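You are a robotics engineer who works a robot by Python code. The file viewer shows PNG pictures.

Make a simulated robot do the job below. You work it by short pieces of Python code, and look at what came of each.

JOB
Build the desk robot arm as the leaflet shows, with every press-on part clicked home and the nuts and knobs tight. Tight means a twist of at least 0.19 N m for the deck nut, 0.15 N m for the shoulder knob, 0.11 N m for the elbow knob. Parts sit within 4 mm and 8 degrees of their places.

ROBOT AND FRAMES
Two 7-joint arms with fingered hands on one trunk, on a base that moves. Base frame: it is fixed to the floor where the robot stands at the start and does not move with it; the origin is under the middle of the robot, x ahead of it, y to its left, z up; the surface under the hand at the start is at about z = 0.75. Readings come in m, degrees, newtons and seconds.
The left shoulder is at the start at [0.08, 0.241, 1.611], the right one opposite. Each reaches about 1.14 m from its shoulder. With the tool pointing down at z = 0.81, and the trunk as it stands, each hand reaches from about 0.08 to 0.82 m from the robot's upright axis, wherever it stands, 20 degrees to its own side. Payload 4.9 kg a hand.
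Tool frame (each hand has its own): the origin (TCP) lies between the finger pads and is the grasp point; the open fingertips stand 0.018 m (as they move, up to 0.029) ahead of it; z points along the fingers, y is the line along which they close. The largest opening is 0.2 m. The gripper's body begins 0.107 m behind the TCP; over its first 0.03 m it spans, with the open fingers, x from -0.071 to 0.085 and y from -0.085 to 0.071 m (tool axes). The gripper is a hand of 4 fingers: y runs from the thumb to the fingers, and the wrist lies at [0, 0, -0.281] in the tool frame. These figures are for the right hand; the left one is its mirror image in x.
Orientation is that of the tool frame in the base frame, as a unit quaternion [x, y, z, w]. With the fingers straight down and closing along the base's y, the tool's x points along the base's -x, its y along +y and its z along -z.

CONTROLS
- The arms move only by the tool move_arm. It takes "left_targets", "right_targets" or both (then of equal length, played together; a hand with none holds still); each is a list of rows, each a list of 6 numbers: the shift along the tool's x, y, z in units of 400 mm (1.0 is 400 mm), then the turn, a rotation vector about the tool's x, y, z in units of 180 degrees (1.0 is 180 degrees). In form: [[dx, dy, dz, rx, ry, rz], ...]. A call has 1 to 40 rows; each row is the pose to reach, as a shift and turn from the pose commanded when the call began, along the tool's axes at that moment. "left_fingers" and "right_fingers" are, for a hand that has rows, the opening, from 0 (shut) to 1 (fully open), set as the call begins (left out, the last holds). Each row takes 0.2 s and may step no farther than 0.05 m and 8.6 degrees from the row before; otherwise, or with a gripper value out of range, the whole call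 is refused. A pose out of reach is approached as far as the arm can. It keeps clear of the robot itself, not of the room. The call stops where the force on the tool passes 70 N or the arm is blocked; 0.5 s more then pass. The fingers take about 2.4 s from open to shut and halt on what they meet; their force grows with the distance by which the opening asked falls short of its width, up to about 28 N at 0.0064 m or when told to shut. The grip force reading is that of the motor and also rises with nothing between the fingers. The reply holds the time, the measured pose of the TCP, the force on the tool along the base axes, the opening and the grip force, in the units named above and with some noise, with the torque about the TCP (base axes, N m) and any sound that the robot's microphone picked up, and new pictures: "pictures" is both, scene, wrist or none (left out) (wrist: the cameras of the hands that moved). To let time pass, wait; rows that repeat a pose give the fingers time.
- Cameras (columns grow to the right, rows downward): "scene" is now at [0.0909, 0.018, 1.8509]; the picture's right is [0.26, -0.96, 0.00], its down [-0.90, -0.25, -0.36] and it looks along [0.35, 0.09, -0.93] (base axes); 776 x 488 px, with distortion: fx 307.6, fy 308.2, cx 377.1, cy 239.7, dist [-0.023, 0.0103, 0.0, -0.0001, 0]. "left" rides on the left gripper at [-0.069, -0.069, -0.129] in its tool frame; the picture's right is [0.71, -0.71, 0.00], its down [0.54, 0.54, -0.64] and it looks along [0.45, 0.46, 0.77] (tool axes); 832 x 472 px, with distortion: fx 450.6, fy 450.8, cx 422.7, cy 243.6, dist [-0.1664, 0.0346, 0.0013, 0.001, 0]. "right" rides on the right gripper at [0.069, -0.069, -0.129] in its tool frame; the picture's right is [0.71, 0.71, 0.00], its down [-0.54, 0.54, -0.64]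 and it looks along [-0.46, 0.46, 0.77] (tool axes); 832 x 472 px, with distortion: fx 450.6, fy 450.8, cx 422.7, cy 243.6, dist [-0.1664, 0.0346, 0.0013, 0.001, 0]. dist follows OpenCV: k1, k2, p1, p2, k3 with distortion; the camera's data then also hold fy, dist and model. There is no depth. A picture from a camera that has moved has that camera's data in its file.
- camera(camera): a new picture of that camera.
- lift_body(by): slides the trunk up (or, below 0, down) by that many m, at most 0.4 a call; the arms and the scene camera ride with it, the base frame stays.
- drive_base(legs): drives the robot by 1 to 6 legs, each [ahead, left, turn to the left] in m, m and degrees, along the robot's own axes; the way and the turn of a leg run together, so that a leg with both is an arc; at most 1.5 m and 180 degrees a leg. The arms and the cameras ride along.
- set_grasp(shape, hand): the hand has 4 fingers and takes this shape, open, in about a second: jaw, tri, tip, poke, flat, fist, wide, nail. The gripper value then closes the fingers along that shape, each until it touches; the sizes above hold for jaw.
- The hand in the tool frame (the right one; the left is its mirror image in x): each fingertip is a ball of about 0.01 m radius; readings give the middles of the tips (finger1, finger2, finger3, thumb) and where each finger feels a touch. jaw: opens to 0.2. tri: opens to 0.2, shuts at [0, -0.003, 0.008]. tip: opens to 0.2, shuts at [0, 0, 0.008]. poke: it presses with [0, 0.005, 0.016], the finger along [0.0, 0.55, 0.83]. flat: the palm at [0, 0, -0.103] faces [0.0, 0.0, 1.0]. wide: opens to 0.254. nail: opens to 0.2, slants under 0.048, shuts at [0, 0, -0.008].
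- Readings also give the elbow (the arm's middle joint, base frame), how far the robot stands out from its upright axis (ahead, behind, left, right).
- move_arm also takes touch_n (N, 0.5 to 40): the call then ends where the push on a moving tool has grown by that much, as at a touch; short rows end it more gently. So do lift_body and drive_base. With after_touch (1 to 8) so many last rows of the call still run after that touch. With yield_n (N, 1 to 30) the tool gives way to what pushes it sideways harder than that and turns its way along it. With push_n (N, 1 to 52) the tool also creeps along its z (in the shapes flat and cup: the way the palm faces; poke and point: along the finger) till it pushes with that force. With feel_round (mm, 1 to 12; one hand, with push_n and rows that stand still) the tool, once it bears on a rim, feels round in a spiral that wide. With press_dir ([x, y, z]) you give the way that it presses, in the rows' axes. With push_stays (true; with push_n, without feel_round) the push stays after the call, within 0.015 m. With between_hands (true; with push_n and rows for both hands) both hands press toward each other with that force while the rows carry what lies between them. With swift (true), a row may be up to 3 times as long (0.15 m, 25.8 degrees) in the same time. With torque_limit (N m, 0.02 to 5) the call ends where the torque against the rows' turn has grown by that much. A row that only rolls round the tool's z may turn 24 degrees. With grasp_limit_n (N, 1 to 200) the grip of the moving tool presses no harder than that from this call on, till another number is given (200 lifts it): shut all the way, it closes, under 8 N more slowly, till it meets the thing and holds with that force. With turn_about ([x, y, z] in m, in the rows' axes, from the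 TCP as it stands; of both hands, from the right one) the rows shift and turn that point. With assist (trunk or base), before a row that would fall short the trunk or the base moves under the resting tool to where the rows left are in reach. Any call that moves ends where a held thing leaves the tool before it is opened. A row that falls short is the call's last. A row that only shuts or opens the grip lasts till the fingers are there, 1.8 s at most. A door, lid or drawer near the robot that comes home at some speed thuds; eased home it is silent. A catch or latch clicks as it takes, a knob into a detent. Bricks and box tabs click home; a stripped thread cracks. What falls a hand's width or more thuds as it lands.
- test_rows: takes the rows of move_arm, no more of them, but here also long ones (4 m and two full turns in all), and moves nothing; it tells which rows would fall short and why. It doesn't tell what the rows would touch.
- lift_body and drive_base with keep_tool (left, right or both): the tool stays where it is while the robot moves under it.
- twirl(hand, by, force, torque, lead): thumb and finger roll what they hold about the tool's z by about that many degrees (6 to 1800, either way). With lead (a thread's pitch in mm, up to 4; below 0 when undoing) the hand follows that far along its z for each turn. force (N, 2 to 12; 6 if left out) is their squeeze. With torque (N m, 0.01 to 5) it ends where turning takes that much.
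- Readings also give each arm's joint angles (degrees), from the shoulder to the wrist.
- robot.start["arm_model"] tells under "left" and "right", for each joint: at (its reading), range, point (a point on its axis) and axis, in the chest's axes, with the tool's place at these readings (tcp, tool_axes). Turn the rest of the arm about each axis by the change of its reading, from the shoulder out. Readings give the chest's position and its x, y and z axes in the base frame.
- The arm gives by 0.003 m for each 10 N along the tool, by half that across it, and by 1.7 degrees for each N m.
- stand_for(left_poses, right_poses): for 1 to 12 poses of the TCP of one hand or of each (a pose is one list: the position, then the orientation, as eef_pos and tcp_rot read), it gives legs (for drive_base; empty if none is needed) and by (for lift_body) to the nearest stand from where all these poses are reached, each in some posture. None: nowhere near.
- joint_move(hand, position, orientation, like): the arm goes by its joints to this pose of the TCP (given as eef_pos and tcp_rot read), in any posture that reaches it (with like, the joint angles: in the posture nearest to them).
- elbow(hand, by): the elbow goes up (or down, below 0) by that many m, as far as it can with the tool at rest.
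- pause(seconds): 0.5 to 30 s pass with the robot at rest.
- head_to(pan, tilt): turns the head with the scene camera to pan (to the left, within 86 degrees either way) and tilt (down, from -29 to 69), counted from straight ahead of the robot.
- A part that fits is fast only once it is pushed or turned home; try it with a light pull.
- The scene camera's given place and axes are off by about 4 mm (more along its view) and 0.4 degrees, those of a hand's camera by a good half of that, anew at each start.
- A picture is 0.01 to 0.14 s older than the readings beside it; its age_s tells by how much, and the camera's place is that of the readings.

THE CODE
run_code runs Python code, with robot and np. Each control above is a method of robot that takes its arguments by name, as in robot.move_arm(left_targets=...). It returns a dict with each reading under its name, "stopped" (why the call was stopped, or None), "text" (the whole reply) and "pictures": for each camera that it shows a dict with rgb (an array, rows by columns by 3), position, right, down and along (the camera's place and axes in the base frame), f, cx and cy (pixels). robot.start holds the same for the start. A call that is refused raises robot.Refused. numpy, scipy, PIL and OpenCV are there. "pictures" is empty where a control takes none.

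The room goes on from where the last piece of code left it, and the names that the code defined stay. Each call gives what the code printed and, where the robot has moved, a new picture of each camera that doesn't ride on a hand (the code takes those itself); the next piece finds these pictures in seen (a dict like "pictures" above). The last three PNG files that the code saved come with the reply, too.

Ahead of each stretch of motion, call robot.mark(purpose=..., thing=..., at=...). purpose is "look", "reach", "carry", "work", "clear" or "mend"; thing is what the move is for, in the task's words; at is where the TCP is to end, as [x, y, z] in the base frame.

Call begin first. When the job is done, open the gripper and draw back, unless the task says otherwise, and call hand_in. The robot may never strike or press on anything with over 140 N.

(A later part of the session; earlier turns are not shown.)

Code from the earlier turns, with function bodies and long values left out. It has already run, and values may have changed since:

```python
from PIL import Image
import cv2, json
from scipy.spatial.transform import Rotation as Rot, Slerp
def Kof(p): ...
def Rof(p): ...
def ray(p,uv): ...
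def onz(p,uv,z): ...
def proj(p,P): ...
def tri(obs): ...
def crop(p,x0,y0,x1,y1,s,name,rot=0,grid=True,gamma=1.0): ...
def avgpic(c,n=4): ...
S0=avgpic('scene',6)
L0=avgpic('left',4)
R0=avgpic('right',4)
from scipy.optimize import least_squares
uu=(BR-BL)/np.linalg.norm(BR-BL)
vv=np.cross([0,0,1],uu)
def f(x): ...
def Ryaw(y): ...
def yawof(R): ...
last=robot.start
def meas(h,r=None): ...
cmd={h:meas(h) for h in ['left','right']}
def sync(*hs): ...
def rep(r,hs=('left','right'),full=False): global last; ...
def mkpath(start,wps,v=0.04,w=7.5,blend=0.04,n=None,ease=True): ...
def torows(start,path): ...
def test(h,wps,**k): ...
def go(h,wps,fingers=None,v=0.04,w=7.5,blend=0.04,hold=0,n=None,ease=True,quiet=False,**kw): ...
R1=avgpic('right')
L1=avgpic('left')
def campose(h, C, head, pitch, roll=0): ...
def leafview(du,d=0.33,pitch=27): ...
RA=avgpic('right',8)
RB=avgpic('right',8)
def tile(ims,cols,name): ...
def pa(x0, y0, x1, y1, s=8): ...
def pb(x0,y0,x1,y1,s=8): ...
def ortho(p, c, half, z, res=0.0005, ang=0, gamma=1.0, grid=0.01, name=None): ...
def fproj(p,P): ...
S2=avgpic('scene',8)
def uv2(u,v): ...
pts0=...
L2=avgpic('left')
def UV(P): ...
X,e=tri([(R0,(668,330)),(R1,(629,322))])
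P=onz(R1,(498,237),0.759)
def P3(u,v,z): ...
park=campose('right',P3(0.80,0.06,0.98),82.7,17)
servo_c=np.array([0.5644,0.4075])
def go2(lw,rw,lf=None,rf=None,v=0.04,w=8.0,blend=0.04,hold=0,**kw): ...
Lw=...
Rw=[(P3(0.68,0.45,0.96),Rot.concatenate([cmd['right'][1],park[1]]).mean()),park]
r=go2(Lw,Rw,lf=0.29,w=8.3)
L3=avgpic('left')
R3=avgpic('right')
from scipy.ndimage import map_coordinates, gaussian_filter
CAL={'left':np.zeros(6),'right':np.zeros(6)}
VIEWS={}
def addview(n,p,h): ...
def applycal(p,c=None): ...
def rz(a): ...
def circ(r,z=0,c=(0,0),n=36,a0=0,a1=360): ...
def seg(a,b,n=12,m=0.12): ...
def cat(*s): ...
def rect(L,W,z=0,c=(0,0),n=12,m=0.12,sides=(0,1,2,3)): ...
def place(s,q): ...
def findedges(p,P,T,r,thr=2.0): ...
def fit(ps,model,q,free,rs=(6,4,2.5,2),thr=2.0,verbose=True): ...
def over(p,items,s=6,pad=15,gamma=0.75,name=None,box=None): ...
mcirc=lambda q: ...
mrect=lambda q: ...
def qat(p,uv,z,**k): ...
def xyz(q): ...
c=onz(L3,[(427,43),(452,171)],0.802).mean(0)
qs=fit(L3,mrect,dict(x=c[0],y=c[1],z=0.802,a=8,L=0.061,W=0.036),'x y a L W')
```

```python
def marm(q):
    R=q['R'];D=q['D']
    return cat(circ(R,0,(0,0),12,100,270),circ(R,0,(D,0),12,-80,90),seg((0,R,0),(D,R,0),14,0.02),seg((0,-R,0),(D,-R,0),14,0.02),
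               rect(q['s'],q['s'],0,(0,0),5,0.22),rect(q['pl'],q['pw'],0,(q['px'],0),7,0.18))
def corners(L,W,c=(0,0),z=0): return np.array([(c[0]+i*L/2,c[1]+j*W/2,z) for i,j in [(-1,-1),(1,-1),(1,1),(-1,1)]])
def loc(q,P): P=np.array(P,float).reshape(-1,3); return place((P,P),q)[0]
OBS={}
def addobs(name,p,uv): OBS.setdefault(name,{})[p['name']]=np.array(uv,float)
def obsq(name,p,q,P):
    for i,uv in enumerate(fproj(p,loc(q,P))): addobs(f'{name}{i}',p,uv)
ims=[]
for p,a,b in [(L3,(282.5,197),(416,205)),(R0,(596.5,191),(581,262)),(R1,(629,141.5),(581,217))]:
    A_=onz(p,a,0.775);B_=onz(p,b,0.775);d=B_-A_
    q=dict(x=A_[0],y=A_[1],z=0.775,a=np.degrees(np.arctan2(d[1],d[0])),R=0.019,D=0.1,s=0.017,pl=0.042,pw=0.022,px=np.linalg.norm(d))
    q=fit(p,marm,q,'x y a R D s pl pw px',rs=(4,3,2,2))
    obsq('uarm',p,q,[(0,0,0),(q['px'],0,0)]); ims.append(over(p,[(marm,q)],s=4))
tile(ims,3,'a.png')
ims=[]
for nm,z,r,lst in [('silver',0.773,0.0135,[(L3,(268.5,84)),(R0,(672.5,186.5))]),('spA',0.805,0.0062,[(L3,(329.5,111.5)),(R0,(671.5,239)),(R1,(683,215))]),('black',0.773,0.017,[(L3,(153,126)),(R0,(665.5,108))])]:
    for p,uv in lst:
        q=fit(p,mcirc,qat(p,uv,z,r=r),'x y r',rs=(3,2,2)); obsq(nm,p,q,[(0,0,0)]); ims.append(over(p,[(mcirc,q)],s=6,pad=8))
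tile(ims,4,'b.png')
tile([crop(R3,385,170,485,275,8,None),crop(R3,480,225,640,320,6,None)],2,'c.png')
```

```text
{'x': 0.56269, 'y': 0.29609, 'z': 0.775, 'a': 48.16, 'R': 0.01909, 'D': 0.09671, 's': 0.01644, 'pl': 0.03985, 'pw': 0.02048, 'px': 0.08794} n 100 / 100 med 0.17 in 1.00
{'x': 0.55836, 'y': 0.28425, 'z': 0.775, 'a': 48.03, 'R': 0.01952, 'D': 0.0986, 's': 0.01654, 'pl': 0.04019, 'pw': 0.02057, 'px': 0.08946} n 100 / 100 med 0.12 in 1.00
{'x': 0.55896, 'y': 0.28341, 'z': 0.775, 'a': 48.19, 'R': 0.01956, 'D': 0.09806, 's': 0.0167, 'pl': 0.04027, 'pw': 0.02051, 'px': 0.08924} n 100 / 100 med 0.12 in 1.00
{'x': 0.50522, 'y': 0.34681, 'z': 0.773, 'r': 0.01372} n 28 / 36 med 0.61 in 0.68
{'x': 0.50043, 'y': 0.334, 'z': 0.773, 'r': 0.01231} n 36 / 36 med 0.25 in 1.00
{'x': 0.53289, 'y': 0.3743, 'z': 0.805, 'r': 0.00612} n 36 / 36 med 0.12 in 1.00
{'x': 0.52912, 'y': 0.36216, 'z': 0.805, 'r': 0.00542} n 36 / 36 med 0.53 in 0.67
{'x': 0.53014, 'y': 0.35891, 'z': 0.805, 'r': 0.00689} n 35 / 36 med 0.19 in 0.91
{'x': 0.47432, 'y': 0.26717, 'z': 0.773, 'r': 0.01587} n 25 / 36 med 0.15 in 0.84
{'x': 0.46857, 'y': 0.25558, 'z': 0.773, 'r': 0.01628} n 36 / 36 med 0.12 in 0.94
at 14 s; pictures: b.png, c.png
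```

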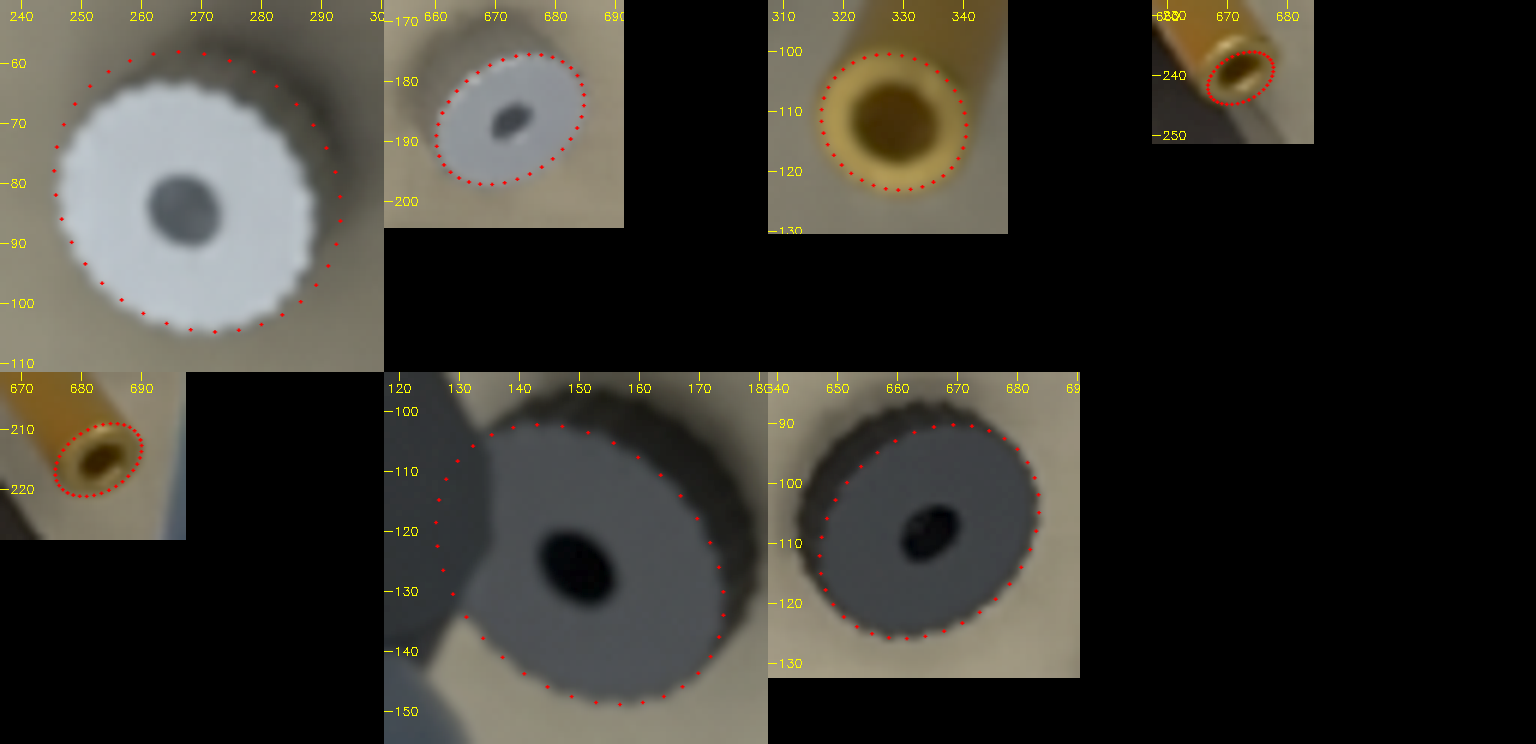

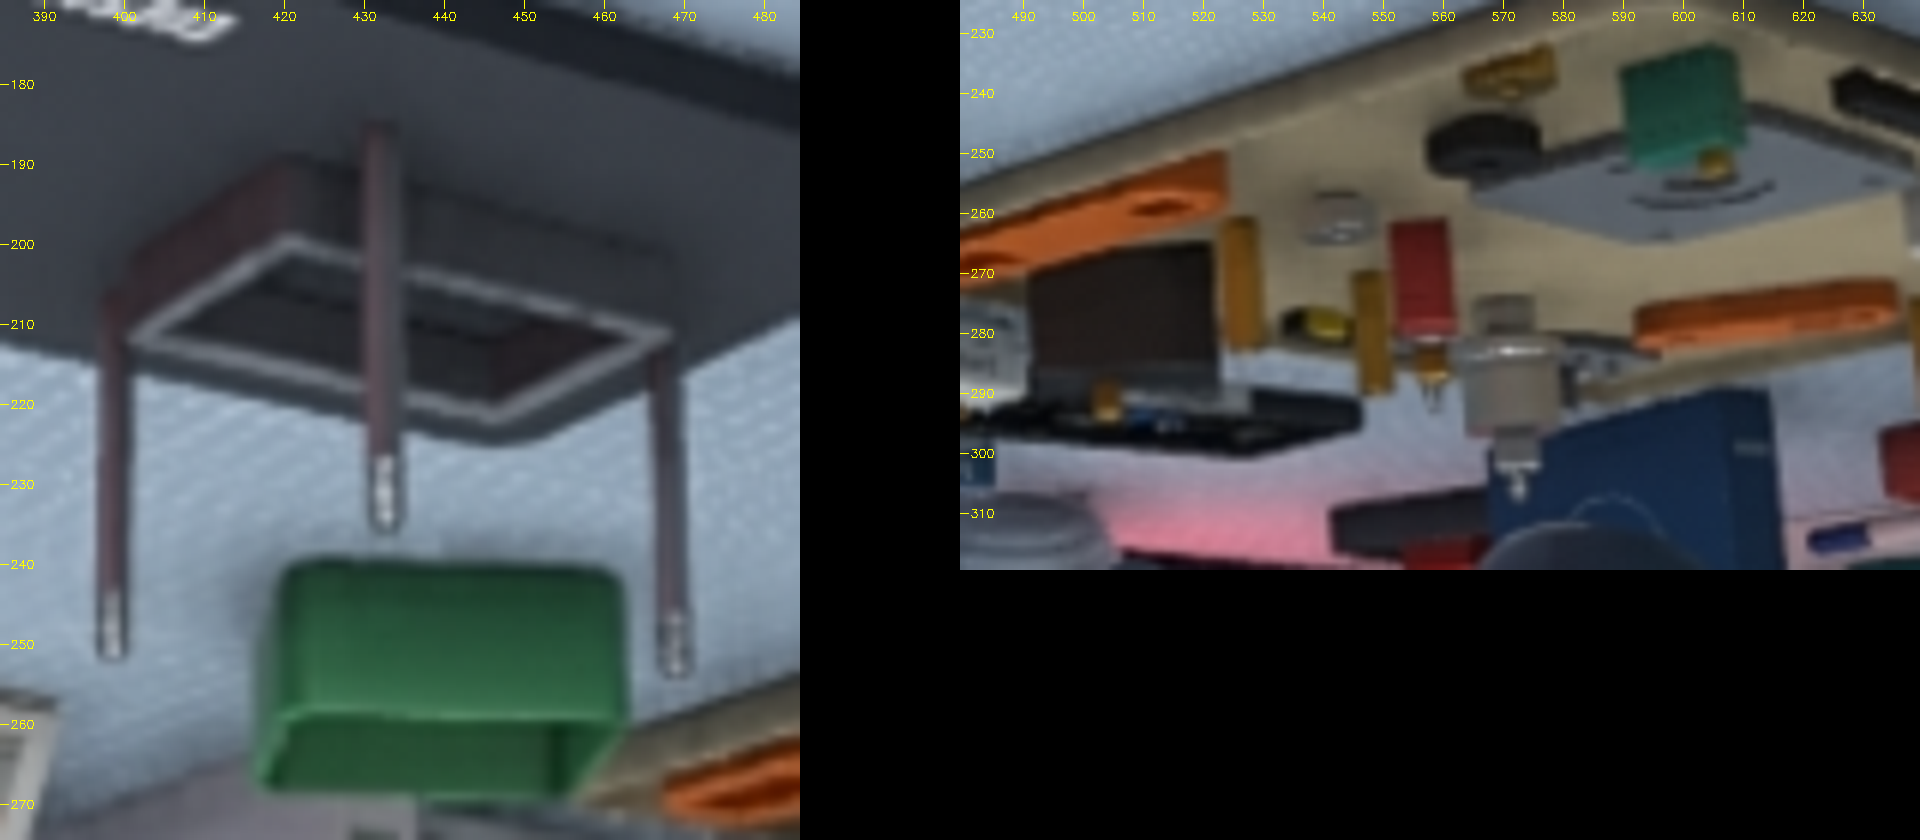

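```python
# given camera mounts in the tool frame
MOUNT={}
for h,p in [('left',L3),('right',R3)]:
    pos,R=meas(h); print(h,R.inv().apply(p['pos0']-pos),'\n',R.as_matrix().T@p['R0'])
def sphere_sil(p,C,r,n=36):
    d=C-p['position'];D=np.linalg.norm(d);d/=D
    e1=np.cross(d,p['down']);e1/=np.linalg.norm(e1);e2=np.cross(d,e1)
    t=np.linspace(0,2*np.pi,n,endpoint=False)[:,None]
    rr=r*np.sqrt(1-(r/D)**2);c=C-d*r*r/D
    return c+rr*(np.cos(t)*e1+np.sin(t)*e2),-np.sin(t)*e1+np.cos(t)*e2
Q0=dict(x=0,y=0,z=0)
def tipitems(p,h,r=None,idx=range(4)):
    r=r or last; pos,R=meas(h,r)
    return [((lambda q,C=pos+R.apply(r[h+'_fingertips'][i]):sphere_sil(p,C,0.01)),Q0) for i in idx]
tile([over(L3,tipitems(L3,'left',idx=[1,3]),s=4,pad=25),over(R3,tipitems(R3,'right',idx=[1,2]),s=3,pad=20)],1,'a.png')
tile([over(R3,tipitems(R3,'left'),s=8,pad=20)],1,'b.png')
```

```text
left [-0.068  -0.0695 -0.1294] 
 [[ 0.7069  0.5398  0.457 ]
 [-0.7073  0.5419  0.454 ]
 [-0.0026 -0.6442  0.7648]]
right [ 0.0698 -0.0702 -0.129 ] 
 [[ 0.7075 -0.5409 -0.4548]
 [ 0.7067  0.5431  0.4535]
 [ 0.0017 -0.6422  0.7665]]
at 14 s; pictures: a.png, b.png
```

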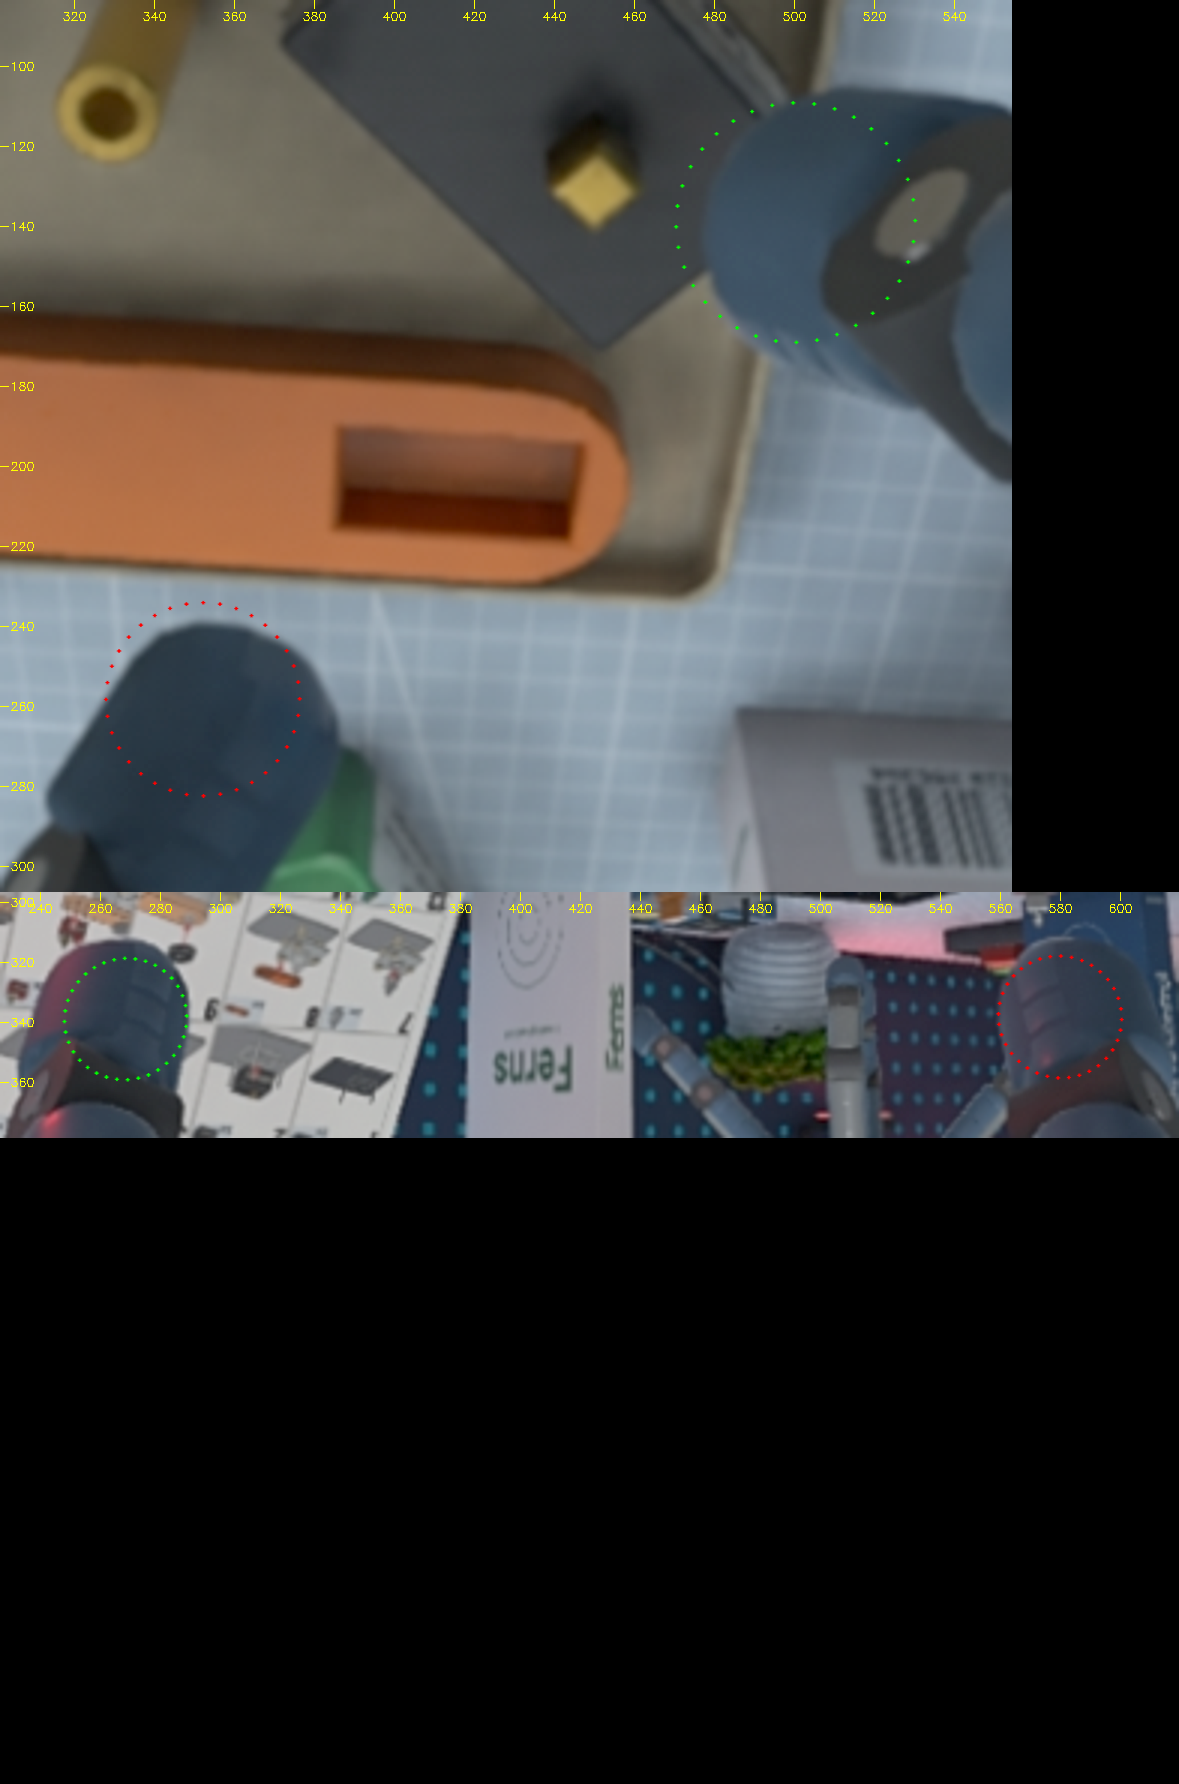

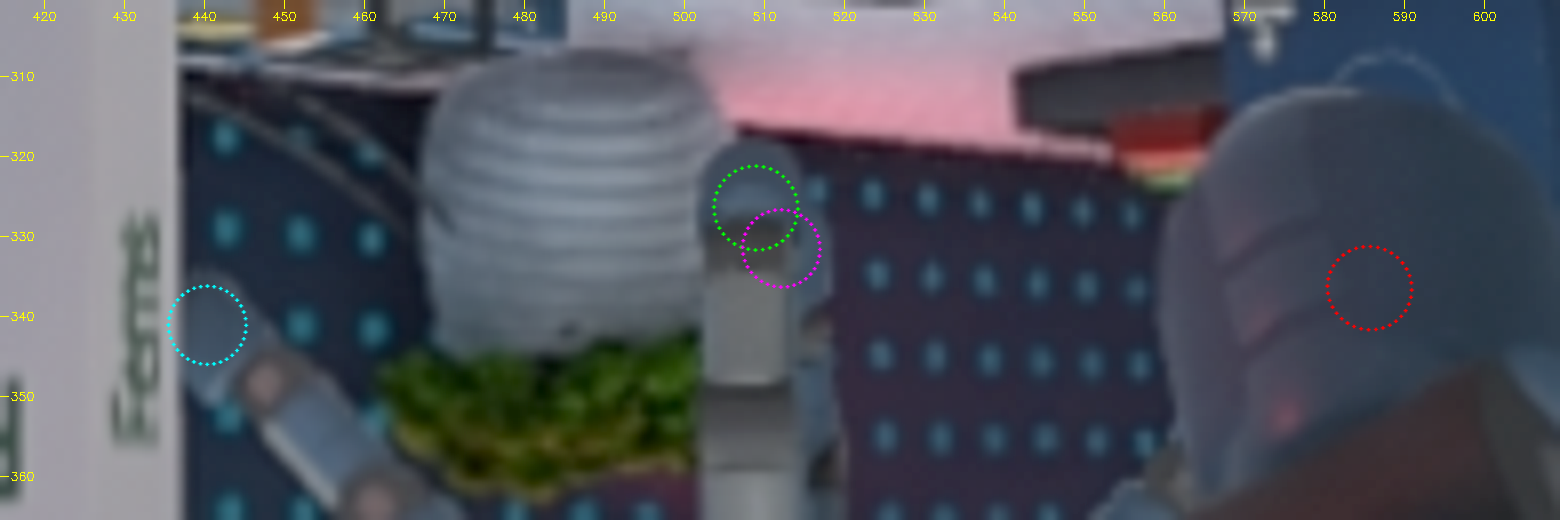

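```python
print(np.array([robot.camera(camera='left')['pictures']['left']['position'] for i in range(4)]))
print(np.array([robot.camera(camera='left')['left_eef_pos'] for i in range(4)]))
addobs('silver0',L3,(267.3,84.3));addobs('silver0',R1,(695.7,163.7));addobs('silver0',R3,(542,262.5))
addobs('spA0',R0,(671.4,239));addobs('spA0',R1,(683,215));addobs('spA0',R3,(527,282))
addobs('black0',R3,(567.5,251.3));addobs('uarm0',R3,(513.5,259))
for n,a,b in [('studB',(247,154),(398.5,251.3)),('studF',(212.5,55),(432.5,234.8)),('studS',(341.5,93.5),(469,253.3)),('pk0',(233.5,56.5),(420.7,198.8)),('pk1',(251.5,113),(400.3,212)),('pk2',(335,103),(446,222.3)),('pk3',(323,42.5),(468.7,211.3))]:
    addobs(n,R0,a);addobs(n,R3,b)
for p,uv in [(R3,(504,293.5)),(L3,(450,131)),(R0,(656.8,292)),(R1,(649,271.5))]: addobs('shaft',p,uv)
for k,l in [('t1',(452,170.6)),('t2',(371.8,93.5))]:
    addobs(k,R0,pts0[k][0]);addobs(k,R1,pts0[k][1]);addobs(k,L3,l)
sift=cv2.SIFT_create(contrastThreshold=0.015)
def feats(p):
    if 'kp' not in p:
        g=cv2.cvtColor(p['rgb'],cv2.COLOR_RGB2GRAY); g=cv2.resize(g,None,fx=2,fy=2,interpolation=cv2.INTER_CUBIC)
        k,d=sift.detectAndCompute(g,None); p['kp']=(np.array([x.pt for x in k])-0.25+0.5)/2-0.5; p['de']=d
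    return p['kp'],p['de']
def match(a,b,maxerr=5,maxn=60):
    ka,da=feats(a);kb,db=feats(b)
    ms=cv2.BFMatcher().knnMatch(da,db,k=2); out=[]
    for m,n in ms:
        if m.distance<0.7*n.distance and np.linalg.norm(ka[m.queryIdx]-kb[m.trainIdx])>3:
            X,e=tri([(a,ka[m.queryIdx]),(b,kb[m.trainIdx])])
            if np.abs(e).max()<maxerr and 0.73<X[2]<1.05 and 0.1<np.linalg.norm(X-a['position'])<0.9: out.append((m.distance,m.queryIdx,m.trainIdx))
    out=sorted(out)[:maxn]
    for d,i,j in out:
        addobs(f"s_{a['name']}_{i}",a,ka[i]);addobs(f"s_{a['name']}_{i}",b,kb[j])
    print(a['name'],b['name'],len(out))
for a,b in [(RA,RB),(RA,R0),(RA,R1),(RA,R3),(RB,R3),(R0,R1),(L0,L1)]: match(a,b)
TIPS=[]  # (hand, point in the given camera frame, observed px)
def addtip(p,h,r,i,duv):
    pos,R=meas(h,r); C=pos+R.apply(r[h+'_fingertips'][i]); applycal(p,np.zeros(6)); TIPS.append((p,C,fproj(p,C)[0]+duv)); applycal(p)
addtip(L3,'left',last,1,(5,7));addtip(L3,'left',last,3,(8,1));addtip(R3,'right',last,1,(1,-4));addtip(R3,'right',last,2,(-1,-4))
def BA(sig_tip=2.5,sig_pose=(0.0003,0.0006),verbose=True,skip=()):
    names=[n for n in OBS if len([v for v in OBS[n] if v not in skip])>=2]
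    vs=sorted({v for n in names for v in OBS[n] if v not in skip})
    rows=[(i,vs.index(v),OBS[n][v]) for i,n in enumerate(names) for v in OBS[n] if v not in skip]
    pi=np.array([r[0] for r in rows]);vi=np.array([r[1] for r in rows])
    D=np.zeros((len(rows),3))
    for k,v in enumerate(vs):
        p=applycal(VIEWS[v],np.zeros(6)); m=vi==k
        D[m]=ray(p,np.array([r[2] for r in rows])[m])@p['R0']
    wt=np.array([0.7 if names[i].startswith('s_') else 1.0 for i in pi])/0.35
    def solve(x):
        O=np.zeros((len(rows),3));Dw=np.zeros((len(rows),3));E1=Dw.copy()
        for k,v in enumerate(vs):
            p=VIEWS[v]; c=x[:6] if p['hand']=='left' else x[6:12]; c=c+x[12+6*k:18+6*k]
            R=p['R0']@Rot.from_rotvec(c[3:]).as_matrix(); m=vi==k
            O[m]=p['pos0']+p['R0']@c[:3]; Dw[m]=D[m]@R.T; E1[m]=R[:,0]
        M=np.eye(3)-Dw[:,:,None]*Dw[:,None,:]; w=np.ones(len(rows))
        for it in range(2):
            A=np.zeros((len(names),3,3));b=np.zeros((len(names),3))
            np.add.at(A,pi,M*w[:,None,None]);np.add.at(b,pi,np.einsum('nij,nj->ni',M,O)*w[:,None])
            X=np.linalg.solve(A,b[...,None])[...,0]; dist=np.linalg.norm(X[pi]-O,axis=1); w=1/dist**2
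        e1=E1-(E1*Dw).sum(1)[:,None]*Dw;e1/=np.linalg.norm(e1,axis=1,keepdims=True);e2=np.cross(Dw,e1)
        d=(X[pi]-O)/dist[:,None]*450
        return X,np.c_[(d*e1).sum(1),(d*e2).sum(1)]
    pr=np.r_[[0.0025]*3,[0.0045]*3,[0.0025]*3,[0.0045]*3,([sig_pose[0]]*3+[sig_pose[1]]*3)*len(vs)]
    def res(y):
        x=y*pr; X,e=solve(x); e=e*wt[:,None]
        n=np.linalg.norm(e,axis=1)+1e-9; e=e*(np.sqrt(4*np.log1p(n*n/4))/n)[:,None]
        t=[]
        for p,C,uv in TIPS:
            applycal(p,x[:6] if p['hand']=='left' else x[6:12]); t+=list((fproj(p,C)[0]-uv)/sig_tip)
        return np.r_[e.ravel(),t,y]
    y0=np.r_[CAL['left'],CAL['right'],np.zeros(6*len(vs))]/pr
    s=least_squares(res,y0,method='trf'); x=s.x*pr
    CAL['left']=x[:6];CAL['right']=x[6:12]
    for p in VIEWS.values(): applycal(p)
    cov=np.sqrt(np.diag(np.linalg.inv(s.jac.T@s.jac)))*pr
    X,e=solve(x); global PTS,DV
    PTS=dict(zip(names,X)); DV={v:x[12+6*k:18+6*k] for k,v in enumerate(vs)}
    if verbose:
        for h,o in [('left',0),('right',6)]: print(h,'mm',x[o:o+3]*1e3,'deg',np.degrees(x[o+3:o+6]),'sd',cov[o:o+3]*1e3,np.degrees(cov[o+3:o+6]))
        print({v:round(float(np.median(np.linalg.norm(e[vi==k],axis=1))),2) for k,v in enumerate(vs)})
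        print('view shifts mm',{v:round(float(np.linalg.norm(DV[v][:3])*1e3),2) for v in vs})
    return names,pi,vi,vs,e
names,pi,vi,vs,e=BA()
for i,n in enumerate(names):
    if not n.startswith('s_'): print(n,PTS[n],{vs[k]:round(float(np.linalg.norm(x)),1) for k,x in zip(vi[pi==i],e[pi==i])})
```

```text
[[0.4882 0.4656 1.0172]
 [0.4882 0.4656 1.0172]
 [0.4882 0.4656 1.0172]
 [0.4882 0.4656 1.0172]]
Traceback (most recent call last):
  File "code18", line 3, in <module>
    print(np.array([robot.camera(camera='left')['left_eef_pos'] for i in range(4)]))
                    ~~~~~~~~~~~~~~~~~~~~~~~~~~~^^^^^^^^^^^^^^^^
KeyError: 'left_eef_pos'
at 14 s; pictures: none, as the robot has not moved
```

```python
print(L1['pos0'],L2['pos0']); print(robot.camera(camera='left').keys())
addobs('silver0',L3,(267.3,84.3));addobs('silver0',R1,(695.7,163.7));addobs('silver0',R3,(542,262.5))
addobs('spA0',R0,(671.4,239));addobs('spA0',R1,(683,215));addobs('spA0',R3,(527,282))
addobs('black0',R3,(567.5,251.3));addobs('uarm0',R3,(513.5,259))
for n,a,b in [('studB',(247,154),(398.5,251.3)),('studF',(212.5,55),(432.5,234.8)),('studS',(341.5,93.5),(469,253.3)),('pk0',(233.5,56.5),(420.7,198.8)),('pk1',(251.5,113),(400.3,212)),('pk2',(335,103),(446,222.3)),('pk3',(323,42.5),(468.7,211.3))]:
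    addobs(n,R0,a);addobs(n,R3,b)
for p,uv in [(R3,(504,293.5)),(L3,(450,131)),(R0,(656.8,292)),(R1,(649,271.5))]: addobs('shaft',p,uv)
for k,l in [('t1',(452,170.6)),('t2',(371.8,93.5))]:
    addobs(k,R0,pts0[k][0]);addobs(k,R1,pts0[k][1]);addobs(k,L3,l)
sift=cv2.SIFT_create(contrastThreshold=0.015)
def feats(p):
    if 'kp' not in p:
        g=cv2.cvtColor(p['rgb'],cv2.COLOR_RGB2GRAY); g=cv2.resize(g,None,fx=2,fy=2,interpolation=cv2.INTER_CUBIC)
        k,d=sift.detectAndCompute(g,None); p['kp']=(np.array([x.pt for x in k])-0.25+0.5)/2-0.5; p['de']=d
    return p['kp'],p['de']
def match(a,b,maxerr=5,maxn=60):
    ka,da=feats(a);kb,db=feats(b)
    ms=cv2.BFMatcher().knnMatch(da,db,k=2); out=[]
    for m,n in ms:
        if m.distance<0.7*n.distance and np.linalg.norm(ka[m.queryIdx]-kb[m.trainIdx])>3:
            X,e=tri([(a,ka[m.queryIdx]),(b,kb[m.trainIdx])])
            if np.abs(e).max()<maxerr and 0.73<X[2]<1.05 and 0.1<np.linalg.norm(X-a['position'])<0.9: out.append((m.distance,m.queryIdx,m.trainIdx))
    out=sorted(out)[:maxn]
    for d,i,j in out:
        addobs(f"s_{a['name']}_{i}",a,ka[i]);addobs(f"s_{a['name']}_{i}",b,kb[j])
    print(a['name'],b['name'],len(out))
for a,b in [(RA,RB),(RA,R0),(RA,R1),(RA,R3),(RB,R3),(R0,R1),(L0,L1)]: match(a,b)
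c40,s40,h_=np.cos(np.radians(40)),np.sin(np.radians(40)),np.sqrt(.5)
MR={'left':np.array([[h_,-h_,0],[h_*c40,h_*c40,-s40],[h_*s40,h_*s40,c40]]).T,'right':np.array([[h_,h_,0],[-h_*c40,h_*c40,-s40],[-h_*s40,h_*s40,c40]]).T}
MP={'left':np.array([-0.0692,-0.0692,-0.1295]),'right':np.array([0.0692,-0.0692,-0.1295])}
def toolof(p):
    h=p['hand']; R=p['R0']@MR[h].T; return p['pos0']-R@MP[h],Rot.from_matrix(R)
print(toolof(L3)[0],meas('left')[0],toolof(R3)[0],meas('right')[0])
TIPS=[]
def addtip(p,r,i,duv):
    pos,R=toolof(p); C=pos+R.apply(r[p['hand']+'_fingertips'][i]); applycal(p,np.zeros(6)); TIPS.append((p,C,fproj(p,C)[0]+duv)); applycal(p)
def BA(sig_tip=2.5,sig_pose=(0.0003,0.0006),verbose=True,skip=()):
    names=[n for n in OBS if len([v for v in OBS[n] if v not in skip])>=2]
    vs=sorted({v for n in names for v in OBS[n] if v not in skip})
    rows=[(i,vs.index(v),OBS[n][v]) for i,n in enumerate(names) for v in OBS[n] if v not in skip]
    pi=np.array([r[0] for r in rows]);vi=np.array([r[1] for r in rows])
    D=np.zeros((len(rows),3))
    for k,v in enumerate(vs):
        p=applycal(VIEWS[v],np.zeros(6)); m=vi==k
        D[m]=ray(p,np.array([r[2] for r in rows])[m])@p['R0']
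    wt=np.array([0.7 if names[i].startswith('s_') else 1.0 for i in pi])/0.35
    def solve(x):
        O=np.zeros((len(rows),3));Dw=np.zeros((len(rows),3));E1=Dw.copy()
        for k,v in enumerate(vs):
            p=VIEWS[v]; c=x[:6] if p['hand']=='left' else x[6:12]; c=c+x[12+6*k:18+6*k]
            R=p['R0']@Rot.from_rotvec(c[3:]).as_matrix(); m=vi==k
            O[m]=p['pos0']+p['R0']@c[:3]; Dw[m]=D[m]@R.T; E1[m]=R[:,0]
        M=np.eye(3)-Dw[:,:,None]*Dw[:,None,:]; w=np.ones(len(rows))
        for it in range(2):
            A=np.zeros((len(names),3,3));b=np.zeros((len(names),3))
            np.add.at(A,pi,M*w[:,None,None]);np.add.at(b,pi,np.einsum('nij,nj->ni',M,O)*w[:,None])
            X=np.linalg.solve(A,b[...,None])[...,0]; dist=np.linalg.norm(X[pi]-O,axis=1); w=1/dist**2
        e1=E1-(E1*Dw).sum(1)[:,None]*Dw;e1/=np.linalg.norm(e1,axis=1,keepdims=True);e2=np.cross(Dw,e1)
        d=(X[pi]-O)/dist[:,None]*450
        return X,np.c_[(d*e1).sum(1),(d*e2).sum(1)]
    pr=np.r_[[0.0025]*3,[0.0045]*3,[0.0025]*3,[0.0045]*3,([sig_pose[0]]*3+[sig_pose[1]]*3)*len(vs)]
    def res(y):
        x=y*pr; X,e=solve(x); e=e*wt[:,None]
        n=np.linalg.norm(e,axis=1)+1e-9; e=e*(np.sqrt(4*np.log1p(n*n/4))/n)[:,None]
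        t=[]
        for p,C,uv in TIPS:
            applycal(p,x[:6] if p['hand']=='left' else x[6:12]); t+=list((fproj(p,C)[0]-uv)/sig_tip)
        return np.r_[e.ravel(),t,y]
    y0=np.r_[CAL['left'],CAL['right'],np.zeros(6*len(vs))]/pr
    s=least_squares(res,y0,method='trf',max_nfev=40); x=s.x*pr
    CAL['left']=x[:6];CAL['right']=x[6:12]
    for p in VIEWS.values(): applycal(p)
    cov=np.sqrt(np.diag(np.linalg.inv(s.jac.T@s.jac)))*pr
    X,e=solve(x); global PTS,DV
    PTS=dict(zip(names,X)); DV={v:x[12+6*k:18+6*k] for k,v in enumerate(vs)}
    if verbose:
        for h,o in [('left',0),('right',6)]: print(h,'mm',x[o:o+3]*1e3,'deg',np.degrees(x[o+3:o+6]),'sd',cov[o:o+3]*1e3,np.degrees(cov[o+3:o+6]))
        print({v:round(float(np.median(np.linalg.norm(e[vi==k],axis=1))),2) for k,v in enumerate(vs)})
        print('view shifts mm',{v:round(float(np.linalg.norm(DV[v][:3])*1e3),2) for v in vs})
    return names,pi,vi,vs,e
def showBA(o,sel=None):
    names,pi,vi,vs,e=o
    for i,n in enumerate(names):
        if not n.startswith('s_') and (sel is None or n.startswith(sel)): print(n,PTS[n],{vs[k]:round(float(np.linalg.norm(x)),1) for k,x in zip(vi[pi==i],e[pi==i])})
showBA(BA())
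tile([over(L3,[((lambda q,C=toolof(L3)[0]+toolof(L3)[1].apply(last['left_fingertips'][i]):sphere_sil(L3,C,0.01)),Q0) for i in (1,3)],s=4,pad=15)],1,'a.png')
```

```text
[0.5564 0.5279 1.1738] [0.5549 0.5281 1.1716]
dict_keys(['stopped', 'text', 'taken', 'pictures'])
RA RB 60
RA R0 60
RA R1 60
RA R3 60
RB R3 60
R0 R1 60
L0 L1 60
[0.5665 0.4076 0.8874] [0.5649 0.407  0.8873] [ 0.6417 -0.3591  0.9213] [ 0.6414 -0.3583  0.9224]
left mm [-0.9465 -2.2097 -3.6764] deg [-0.3035 -0.1765  0.1598] sd [1.1708 1.2323 1.1254] [0.1536 0.157  0.1714]
right mm [-0.6943  3.1711  1.6674] deg [-0.0402 -0.0017  0.2071] sd [0.8602 0.8738 0.7317] [0.061  0.0638 0.0623]
{'L0': 0.12, 'L1': 0.11, 'L3': 0.12, 'R0': 0.07, 'R1': 0.07, 'R3': 0.13, 'RA': 0.06, 'RB': 0.06}
view shifts mm {'L0': 0.12, 'L1': 0.12, 'L3': 0.04, 'R0': 0.45, 'R1': 1.02, 'R3': 0.36, 'RA': 0.23, 'RB': 0.59}
uarm0 [0.5614 0.2912 0.7698] {'L3': 0.0, 'R0': 0.1, 'R1': 0.2, 'R3': 0.0}
uarm1 [0.6222 0.3586 0.7699] {'L3': 0.1, 'R0': 0.2, 'R1': 0.1}
silver0 [0.5025 0.342  0.7674] {'L3': 0.1, 'R0': 0.5, 'R1': 0.3, 'R3': 1.1}
spA0 [0.5315 0.3709 0.7975] {'L3': 0.0, 'R0': 0.5, 'R1': 0.4, 'R3': 0.5}
black0 [0.47   0.2621 0.7678] {'L3': 0.2, 'R0': 0.2, 'R3': 0.7}
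studB [0.7235 0.032  0.8218] {'R0': 0.5, 'R3': 0.8}
studF [ 0.6743 -0.0276  0.8218] {'R0': 0.1, 'R3': 0.1}
studS [0.636  0.0549 0.822 ] {'R0': 0.0, 'R3': 0.0}
pk0 [ 0.6891 -0.0204  0.7744] {'R0': 0.2, 'R3': 0.2}
pk1 [0.7197 0.0169 0.775 ] {'R0': 0.2, 'R3': 0.2}
pk2 [0.6651 0.0629 0.775 ] {'R0': 0.3, 'R3': 0.5}
pk3 [0.6334 0.0255 0.7751] {'R0': 0.3, 'R3': 0.5}
shaft [0.5746 0.4175 0.8089] {'R3': 0.4, 'L3': 0.1, 'R0': 0.6, 'R1': 0.5}
t1 [0.6001 0.4016 0.7979] {'R0': 0.3, 'R1': 0.1, 'L3': 0.1}
t2 [0.5381 0.3953 0.797 ] {'R0': 0.6, 'R1': 0.2, 'L3': 0.2}
at 14 s; pictures: a.png
```

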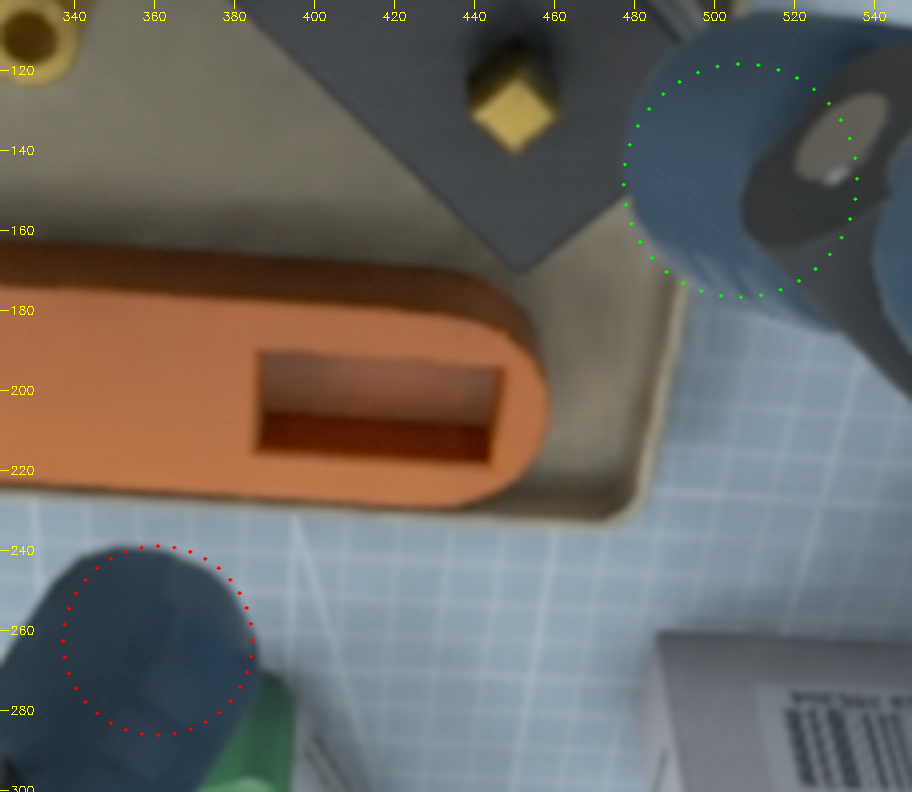

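```python
for i in range(3):
    r=robot.pause(seconds=0.5); last=r
    p=robot.camera(camera='left')['pictures']['left']; p['hand']='left';p['pos0']=np.array(p['position']);p['R0']=Rof(p)
    t=toolof(p)
    sh=cv2.phaseCorrelate(L3['rgb'][20:230,230:470].mean(2),p['rgb'][20:230,230:470].mean(2))[0]
    print(r['left_eef_pos'],r['left_tcp_rot'],'| cam',t[0],t[1].as_quat(),np.round(sh,2),r['left_force'],r['left_moment'])
print(r['text'])
```

```text
[0.565, 0.407, 0.8873] [0.998, 0.07, 0.0, -0.003] | cam [0.5666 0.4075 0.8874] [ 0.9975  0.0701  0.0005 -0.0033] [ 0.03 -0.12] [0.2, -0.5, -0.1] [-0.02, 0.03, 0.02]
[0.5649, 0.4069, 0.8873] [0.998, 0.07, 0.0, -0.003] | cam [0.5665 0.4075 0.8873] [ 0.9975  0.0702  0.0005 -0.0033] [ 0.07 -0.06] [0.0, 0.3, 0.1] [0.01, -0.02, -0.01]
[0.565, 0.4069, 0.8874] [0.998, 0.07, 0.0, -0.003] | cam [0.5666 0.4075 0.8874] [ 0.9975  0.0701  0.0005 -0.0033] [ 0.06 -0.13] [0.0, -0.5, 0.2] [0.01, -0.02, -0.01]
t: 15.9
left_eef_pos: [0.565, 0.4069, 0.8874]
left_tcp_rot: [0.998, 0.07, 0.0, -0.003]
left_force: [0.0, -0.5, 0.2]
left_mean force: [0.05, -0.09, 0.14]
left_moment: [0.01, -0.02, -0.01]
left_opening: 0.0588
left_grip_force: 0.0
left_shape: tip
left_fingertips: [[-0.1451, 0.0003, -0.012], [-0.0003, 0.0389, 0.0091], [0.1443, 0.0001, -0.0119], [-0.0001, -0.0391, 0.0076]]
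left_joint angles: [-46.8, 11.2, 72.1, 91.5, -10.8, -94.6, -128.1]
left_elbow: [0.2703, 0.1112, 1.174]
right_eef_pos: [0.64, -0.3573, 0.9228]
right_tcp_rot: [-0.309, 0.907, 0.256, 0.127]
right_force: [0.3, -0.1, 0.3]
right_mean force: [-0.43, -0.36, -0.48]
right_moment: [0.01, 0.07, -0.01]
right_opening: 0.2
right_grip_force: 0.2
right_shape: jaw
right_fingertips: [[0.1089, 0.0008, 0.008], [0.0006, 0.109, 0.0079], [-0.1095, 0.0002, 0.0078], [-0.0006, -0.1098, 0.0081]]
right_joint angles: [31.3, -15.6, 15.4, 109.3, 36.4, -103.3, -148.4]
right_elbow: [0.2437, -0.3255, 1.1742]
trunk travel left (down, up): [-0.629, 0.211]
robot x, y, heading: [0.1722, -0.1316, 20.3]
stands out: [0.713, 0.3, 0.479, 0.575]
chest position: [0.1744, -0.1324, 1.611]
chest axes: [[0.9391, 0.3436, -0.0022], [-0.3436, 0.9391, 0.0003], [0.0021, 0.0005, 1.0]]
head pan, tilt: [15.2, 68.7]
at 16 s; pictures: scene
```

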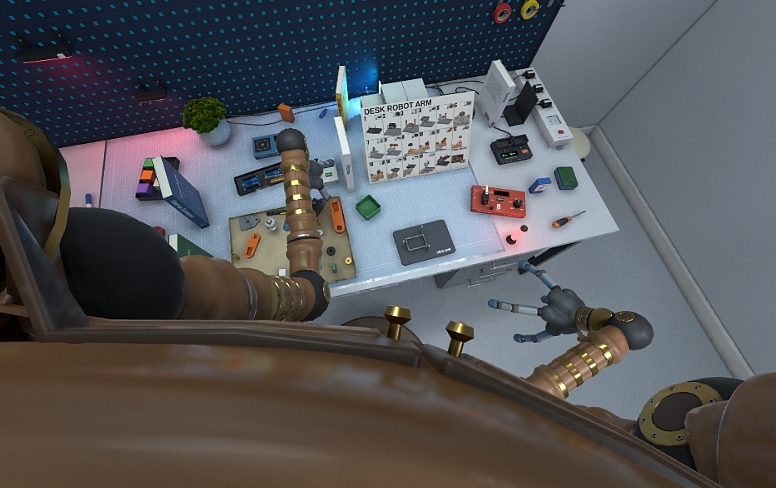

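```python
def quickpose(h):
    p=robot.camera(camera=h)['pictures'][h]; p['hand']=h;p['pos0']=np.array(p['position']);p['R0']=Rof(p); return toolof(p)
def sync(*hs):
    for h in hs or ['left','right']: cmd[h]=quickpose(h)
NV=[10]
def snap(h='left',n=4):
    NV[0]+=1; p=addview(h[0].upper()+str(NV[0]),avgpic(h,n),h); p['r']=last
    t,R=toolof(p); print(p['name'],t,'yaw %.2f'%yawof(R),'z',R.apply([0,0,1])[:2]); return p
def mv(wps,h='left',**k):
    sync(h); return go(h,wps,**k)
def W(x,y,z,yaw): return (np.array([x,y,z],float),Ryaw(yaw))
def mark(purpose,thing,at): robot.mark(purpose=purpose,thing=thing,at=[round(float(x),4) for x in at])
qs=fit(L3,mrect,dict(qs,z=0.7975,x=0.5672,y=0.4165),'x y a L W',rs=(4,3,2))
yw=qs['a']-180
mark('reach','base servo',[qs['x'],qs['y'],0.797])
mv([W(qs['x'],qs['y'],0.845,yw),W(qs['x'],qs['y'],0.7965,yw)],v=0.02,blend=0.02)
La=snap()
mv([cmd['left']],fingers=0.0,hold=1)
print(last['left_fingertips']);print(last['text'][-400:])
Lb=snap()
tile([crop(La,250,80,620,350,2,None,gamma=0.7),crop(Lb,250,80,620,350,2,None,gamma=0.7)],2,'a.png')
```

```text
{'x': 0.56814, 'y': 0.41667, 'z': 0.7975, 'a': 5.65, 'L': 0.06234, 'W': 0.03836} n 41 / 48 med 0.08 in 1.00
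t 17.5 stopped: None
left [0.566  0.4134 0.7961] yaw -174.27 z [-0.0017 -0.0061 -1.    ] F [0.9, -0.6, -0.6] M [0.0, 0.01, -0.01] open 0.0588 grip 0.1
  > left joints allow a turn about the tool's z of: [40.0, -350.0]
L11 [0.5671 0.415  0.7971] yaw -174.28 z [-0.0023 -0.0058]
t 18.4 stopped: None
left [0.5675 0.4154 0.7951] yaw -174.73 z [ 0.004   0.0002 -1.    ] F [0.7, -0.3, -0.1] M [0.02, 0.0, 0.01] open 0.041 grip 0.0
  > left joints allow a turn about the tool's z of: [40.0, -350.0]
[[-0.1451, 0.0003, -0.012], [-0.0003, 0.0304, 0.0085], [0.1443, 0.0001, -0.0119], [0.0003, -0.0302, 0.0079]]
-148.4]
right_elbow: [0.2437, -0.3255, 1.1742]
left joints allow a turn about the tool's z of: [40.0, -350.0]
trunk travel left (down, up): [-0.629, 0.211]
robot x, y, heading: [0.1722, -0.1316, 20.3]
stands out: [0.717, 0.3, 0.491, 0.575]
chest position: [0.1745, -0.1323, 1.6113]
chest axes: [[0.9391, 0.3436, -0.0022], [-0.3436, 0.9391, 0.0002], [0.0022, 0.0005, 1.0]]
head pan, tilt: [15.2, 68.7]
L12 [0.5684 0.4173 0.7962] yaw -174.86 z [0.0034 0.0012]
at 19 s; pictures: scene, a.png
```

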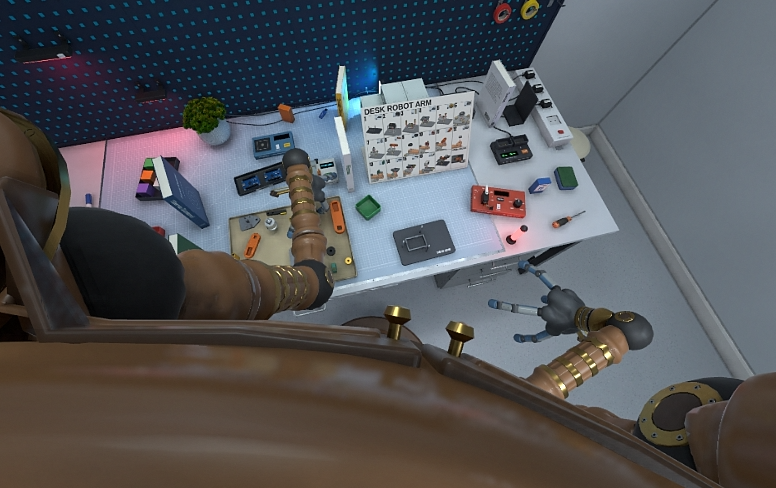

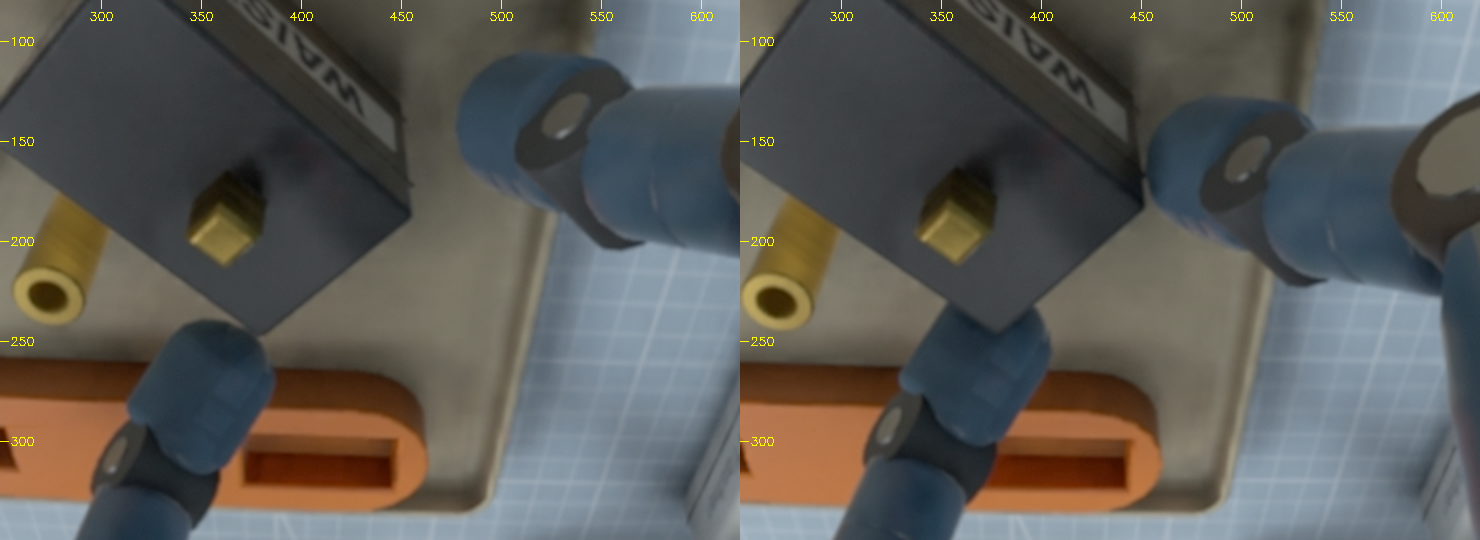

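```python
over(Lb,[(mrect,qs)],s=2,box=(0,0,832,472),name='a.png')
Rn=snap('right'); Sn=avgpic('scene')
tile([crop(R3,440,240,600,340,5,None),crop(Rn,440,240,600,340,5,None),crop(S2,280,180,360,230,10,None),crop(Sn,280,180,360,230,10,None)],2,'b.png')
print(last['text'])
```

```text
R13 [ 0.6399 -0.3586  0.921 ] yaw 42.59 z [0.0716 0.5405]
t: 18.4
left_eef_pos: [0.5675, 0.4154, 0.7951]
left_tcp_rot: [0.999, 0.046, 0.002, 0.0]
left_force: [0.7, -0.3, -0.1]
left_moment: [0.02, 0.0, 0.01]
left_opening: 0.041
left_grip_force: 0.0
left_shape: tip
left_fingertips: [[-0.1451, 0.0003, -0.012], [-0.0003, 0.0304, 0.0085], [0.1443, 0.0001, -0.0119], [0.0003, -0.0302, 0.0079]]
left_joint angles: [-38.1, 14.4, 69.9, 75.8, -13.4, -80.8, -133.9]
left_elbow: [0.2954, 0.1212, 1.1819]
right_eef_pos: [0.64, -0.3573, 0.9228]
right_tcp_rot: [-0.309, 0.907, 0.256, 0.127]
right_force: [-1.4, 0.2, 0.2]
right_moment: [0.03, 0.02, -0.01]
right_opening: 0.2
right_grip_force: 0.0
right_shape: jaw
right_fingertips: [[0.1089, 0.0008, 0.008], [0.0006, 0.109, 0.0079], [-0.1095, 0.0002, 0.0078], [-0.0006, -0.1098, 0.0081]]
right_joint angles: [31.3, -15.6, 15.4, 109.2, 36.4, -103.3, -148.4]
right_elbow: [0.2437, -0.3255, 1.1742]
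left joints allow a turn about the tool's z of: [40.0, -350.0]
trunk travel left (down, up): [-0.629, 0.211]
robot x, y, heading: [0.1722, -0.1316, 20.3]
stands out: [0.717, 0.3, 0.491, 0.575]
chest position: [0.1745, -0.1323, 1.6113]
chest axes: [[0.9391, 0.3436, -0.0022], [-0.3436, 0.9391, 0.0002], [0.0022, 0.0005, 1.0]]
head pan, tilt: [15.2, 68.7]
at 19 s; pictures: a.png, b.png
```

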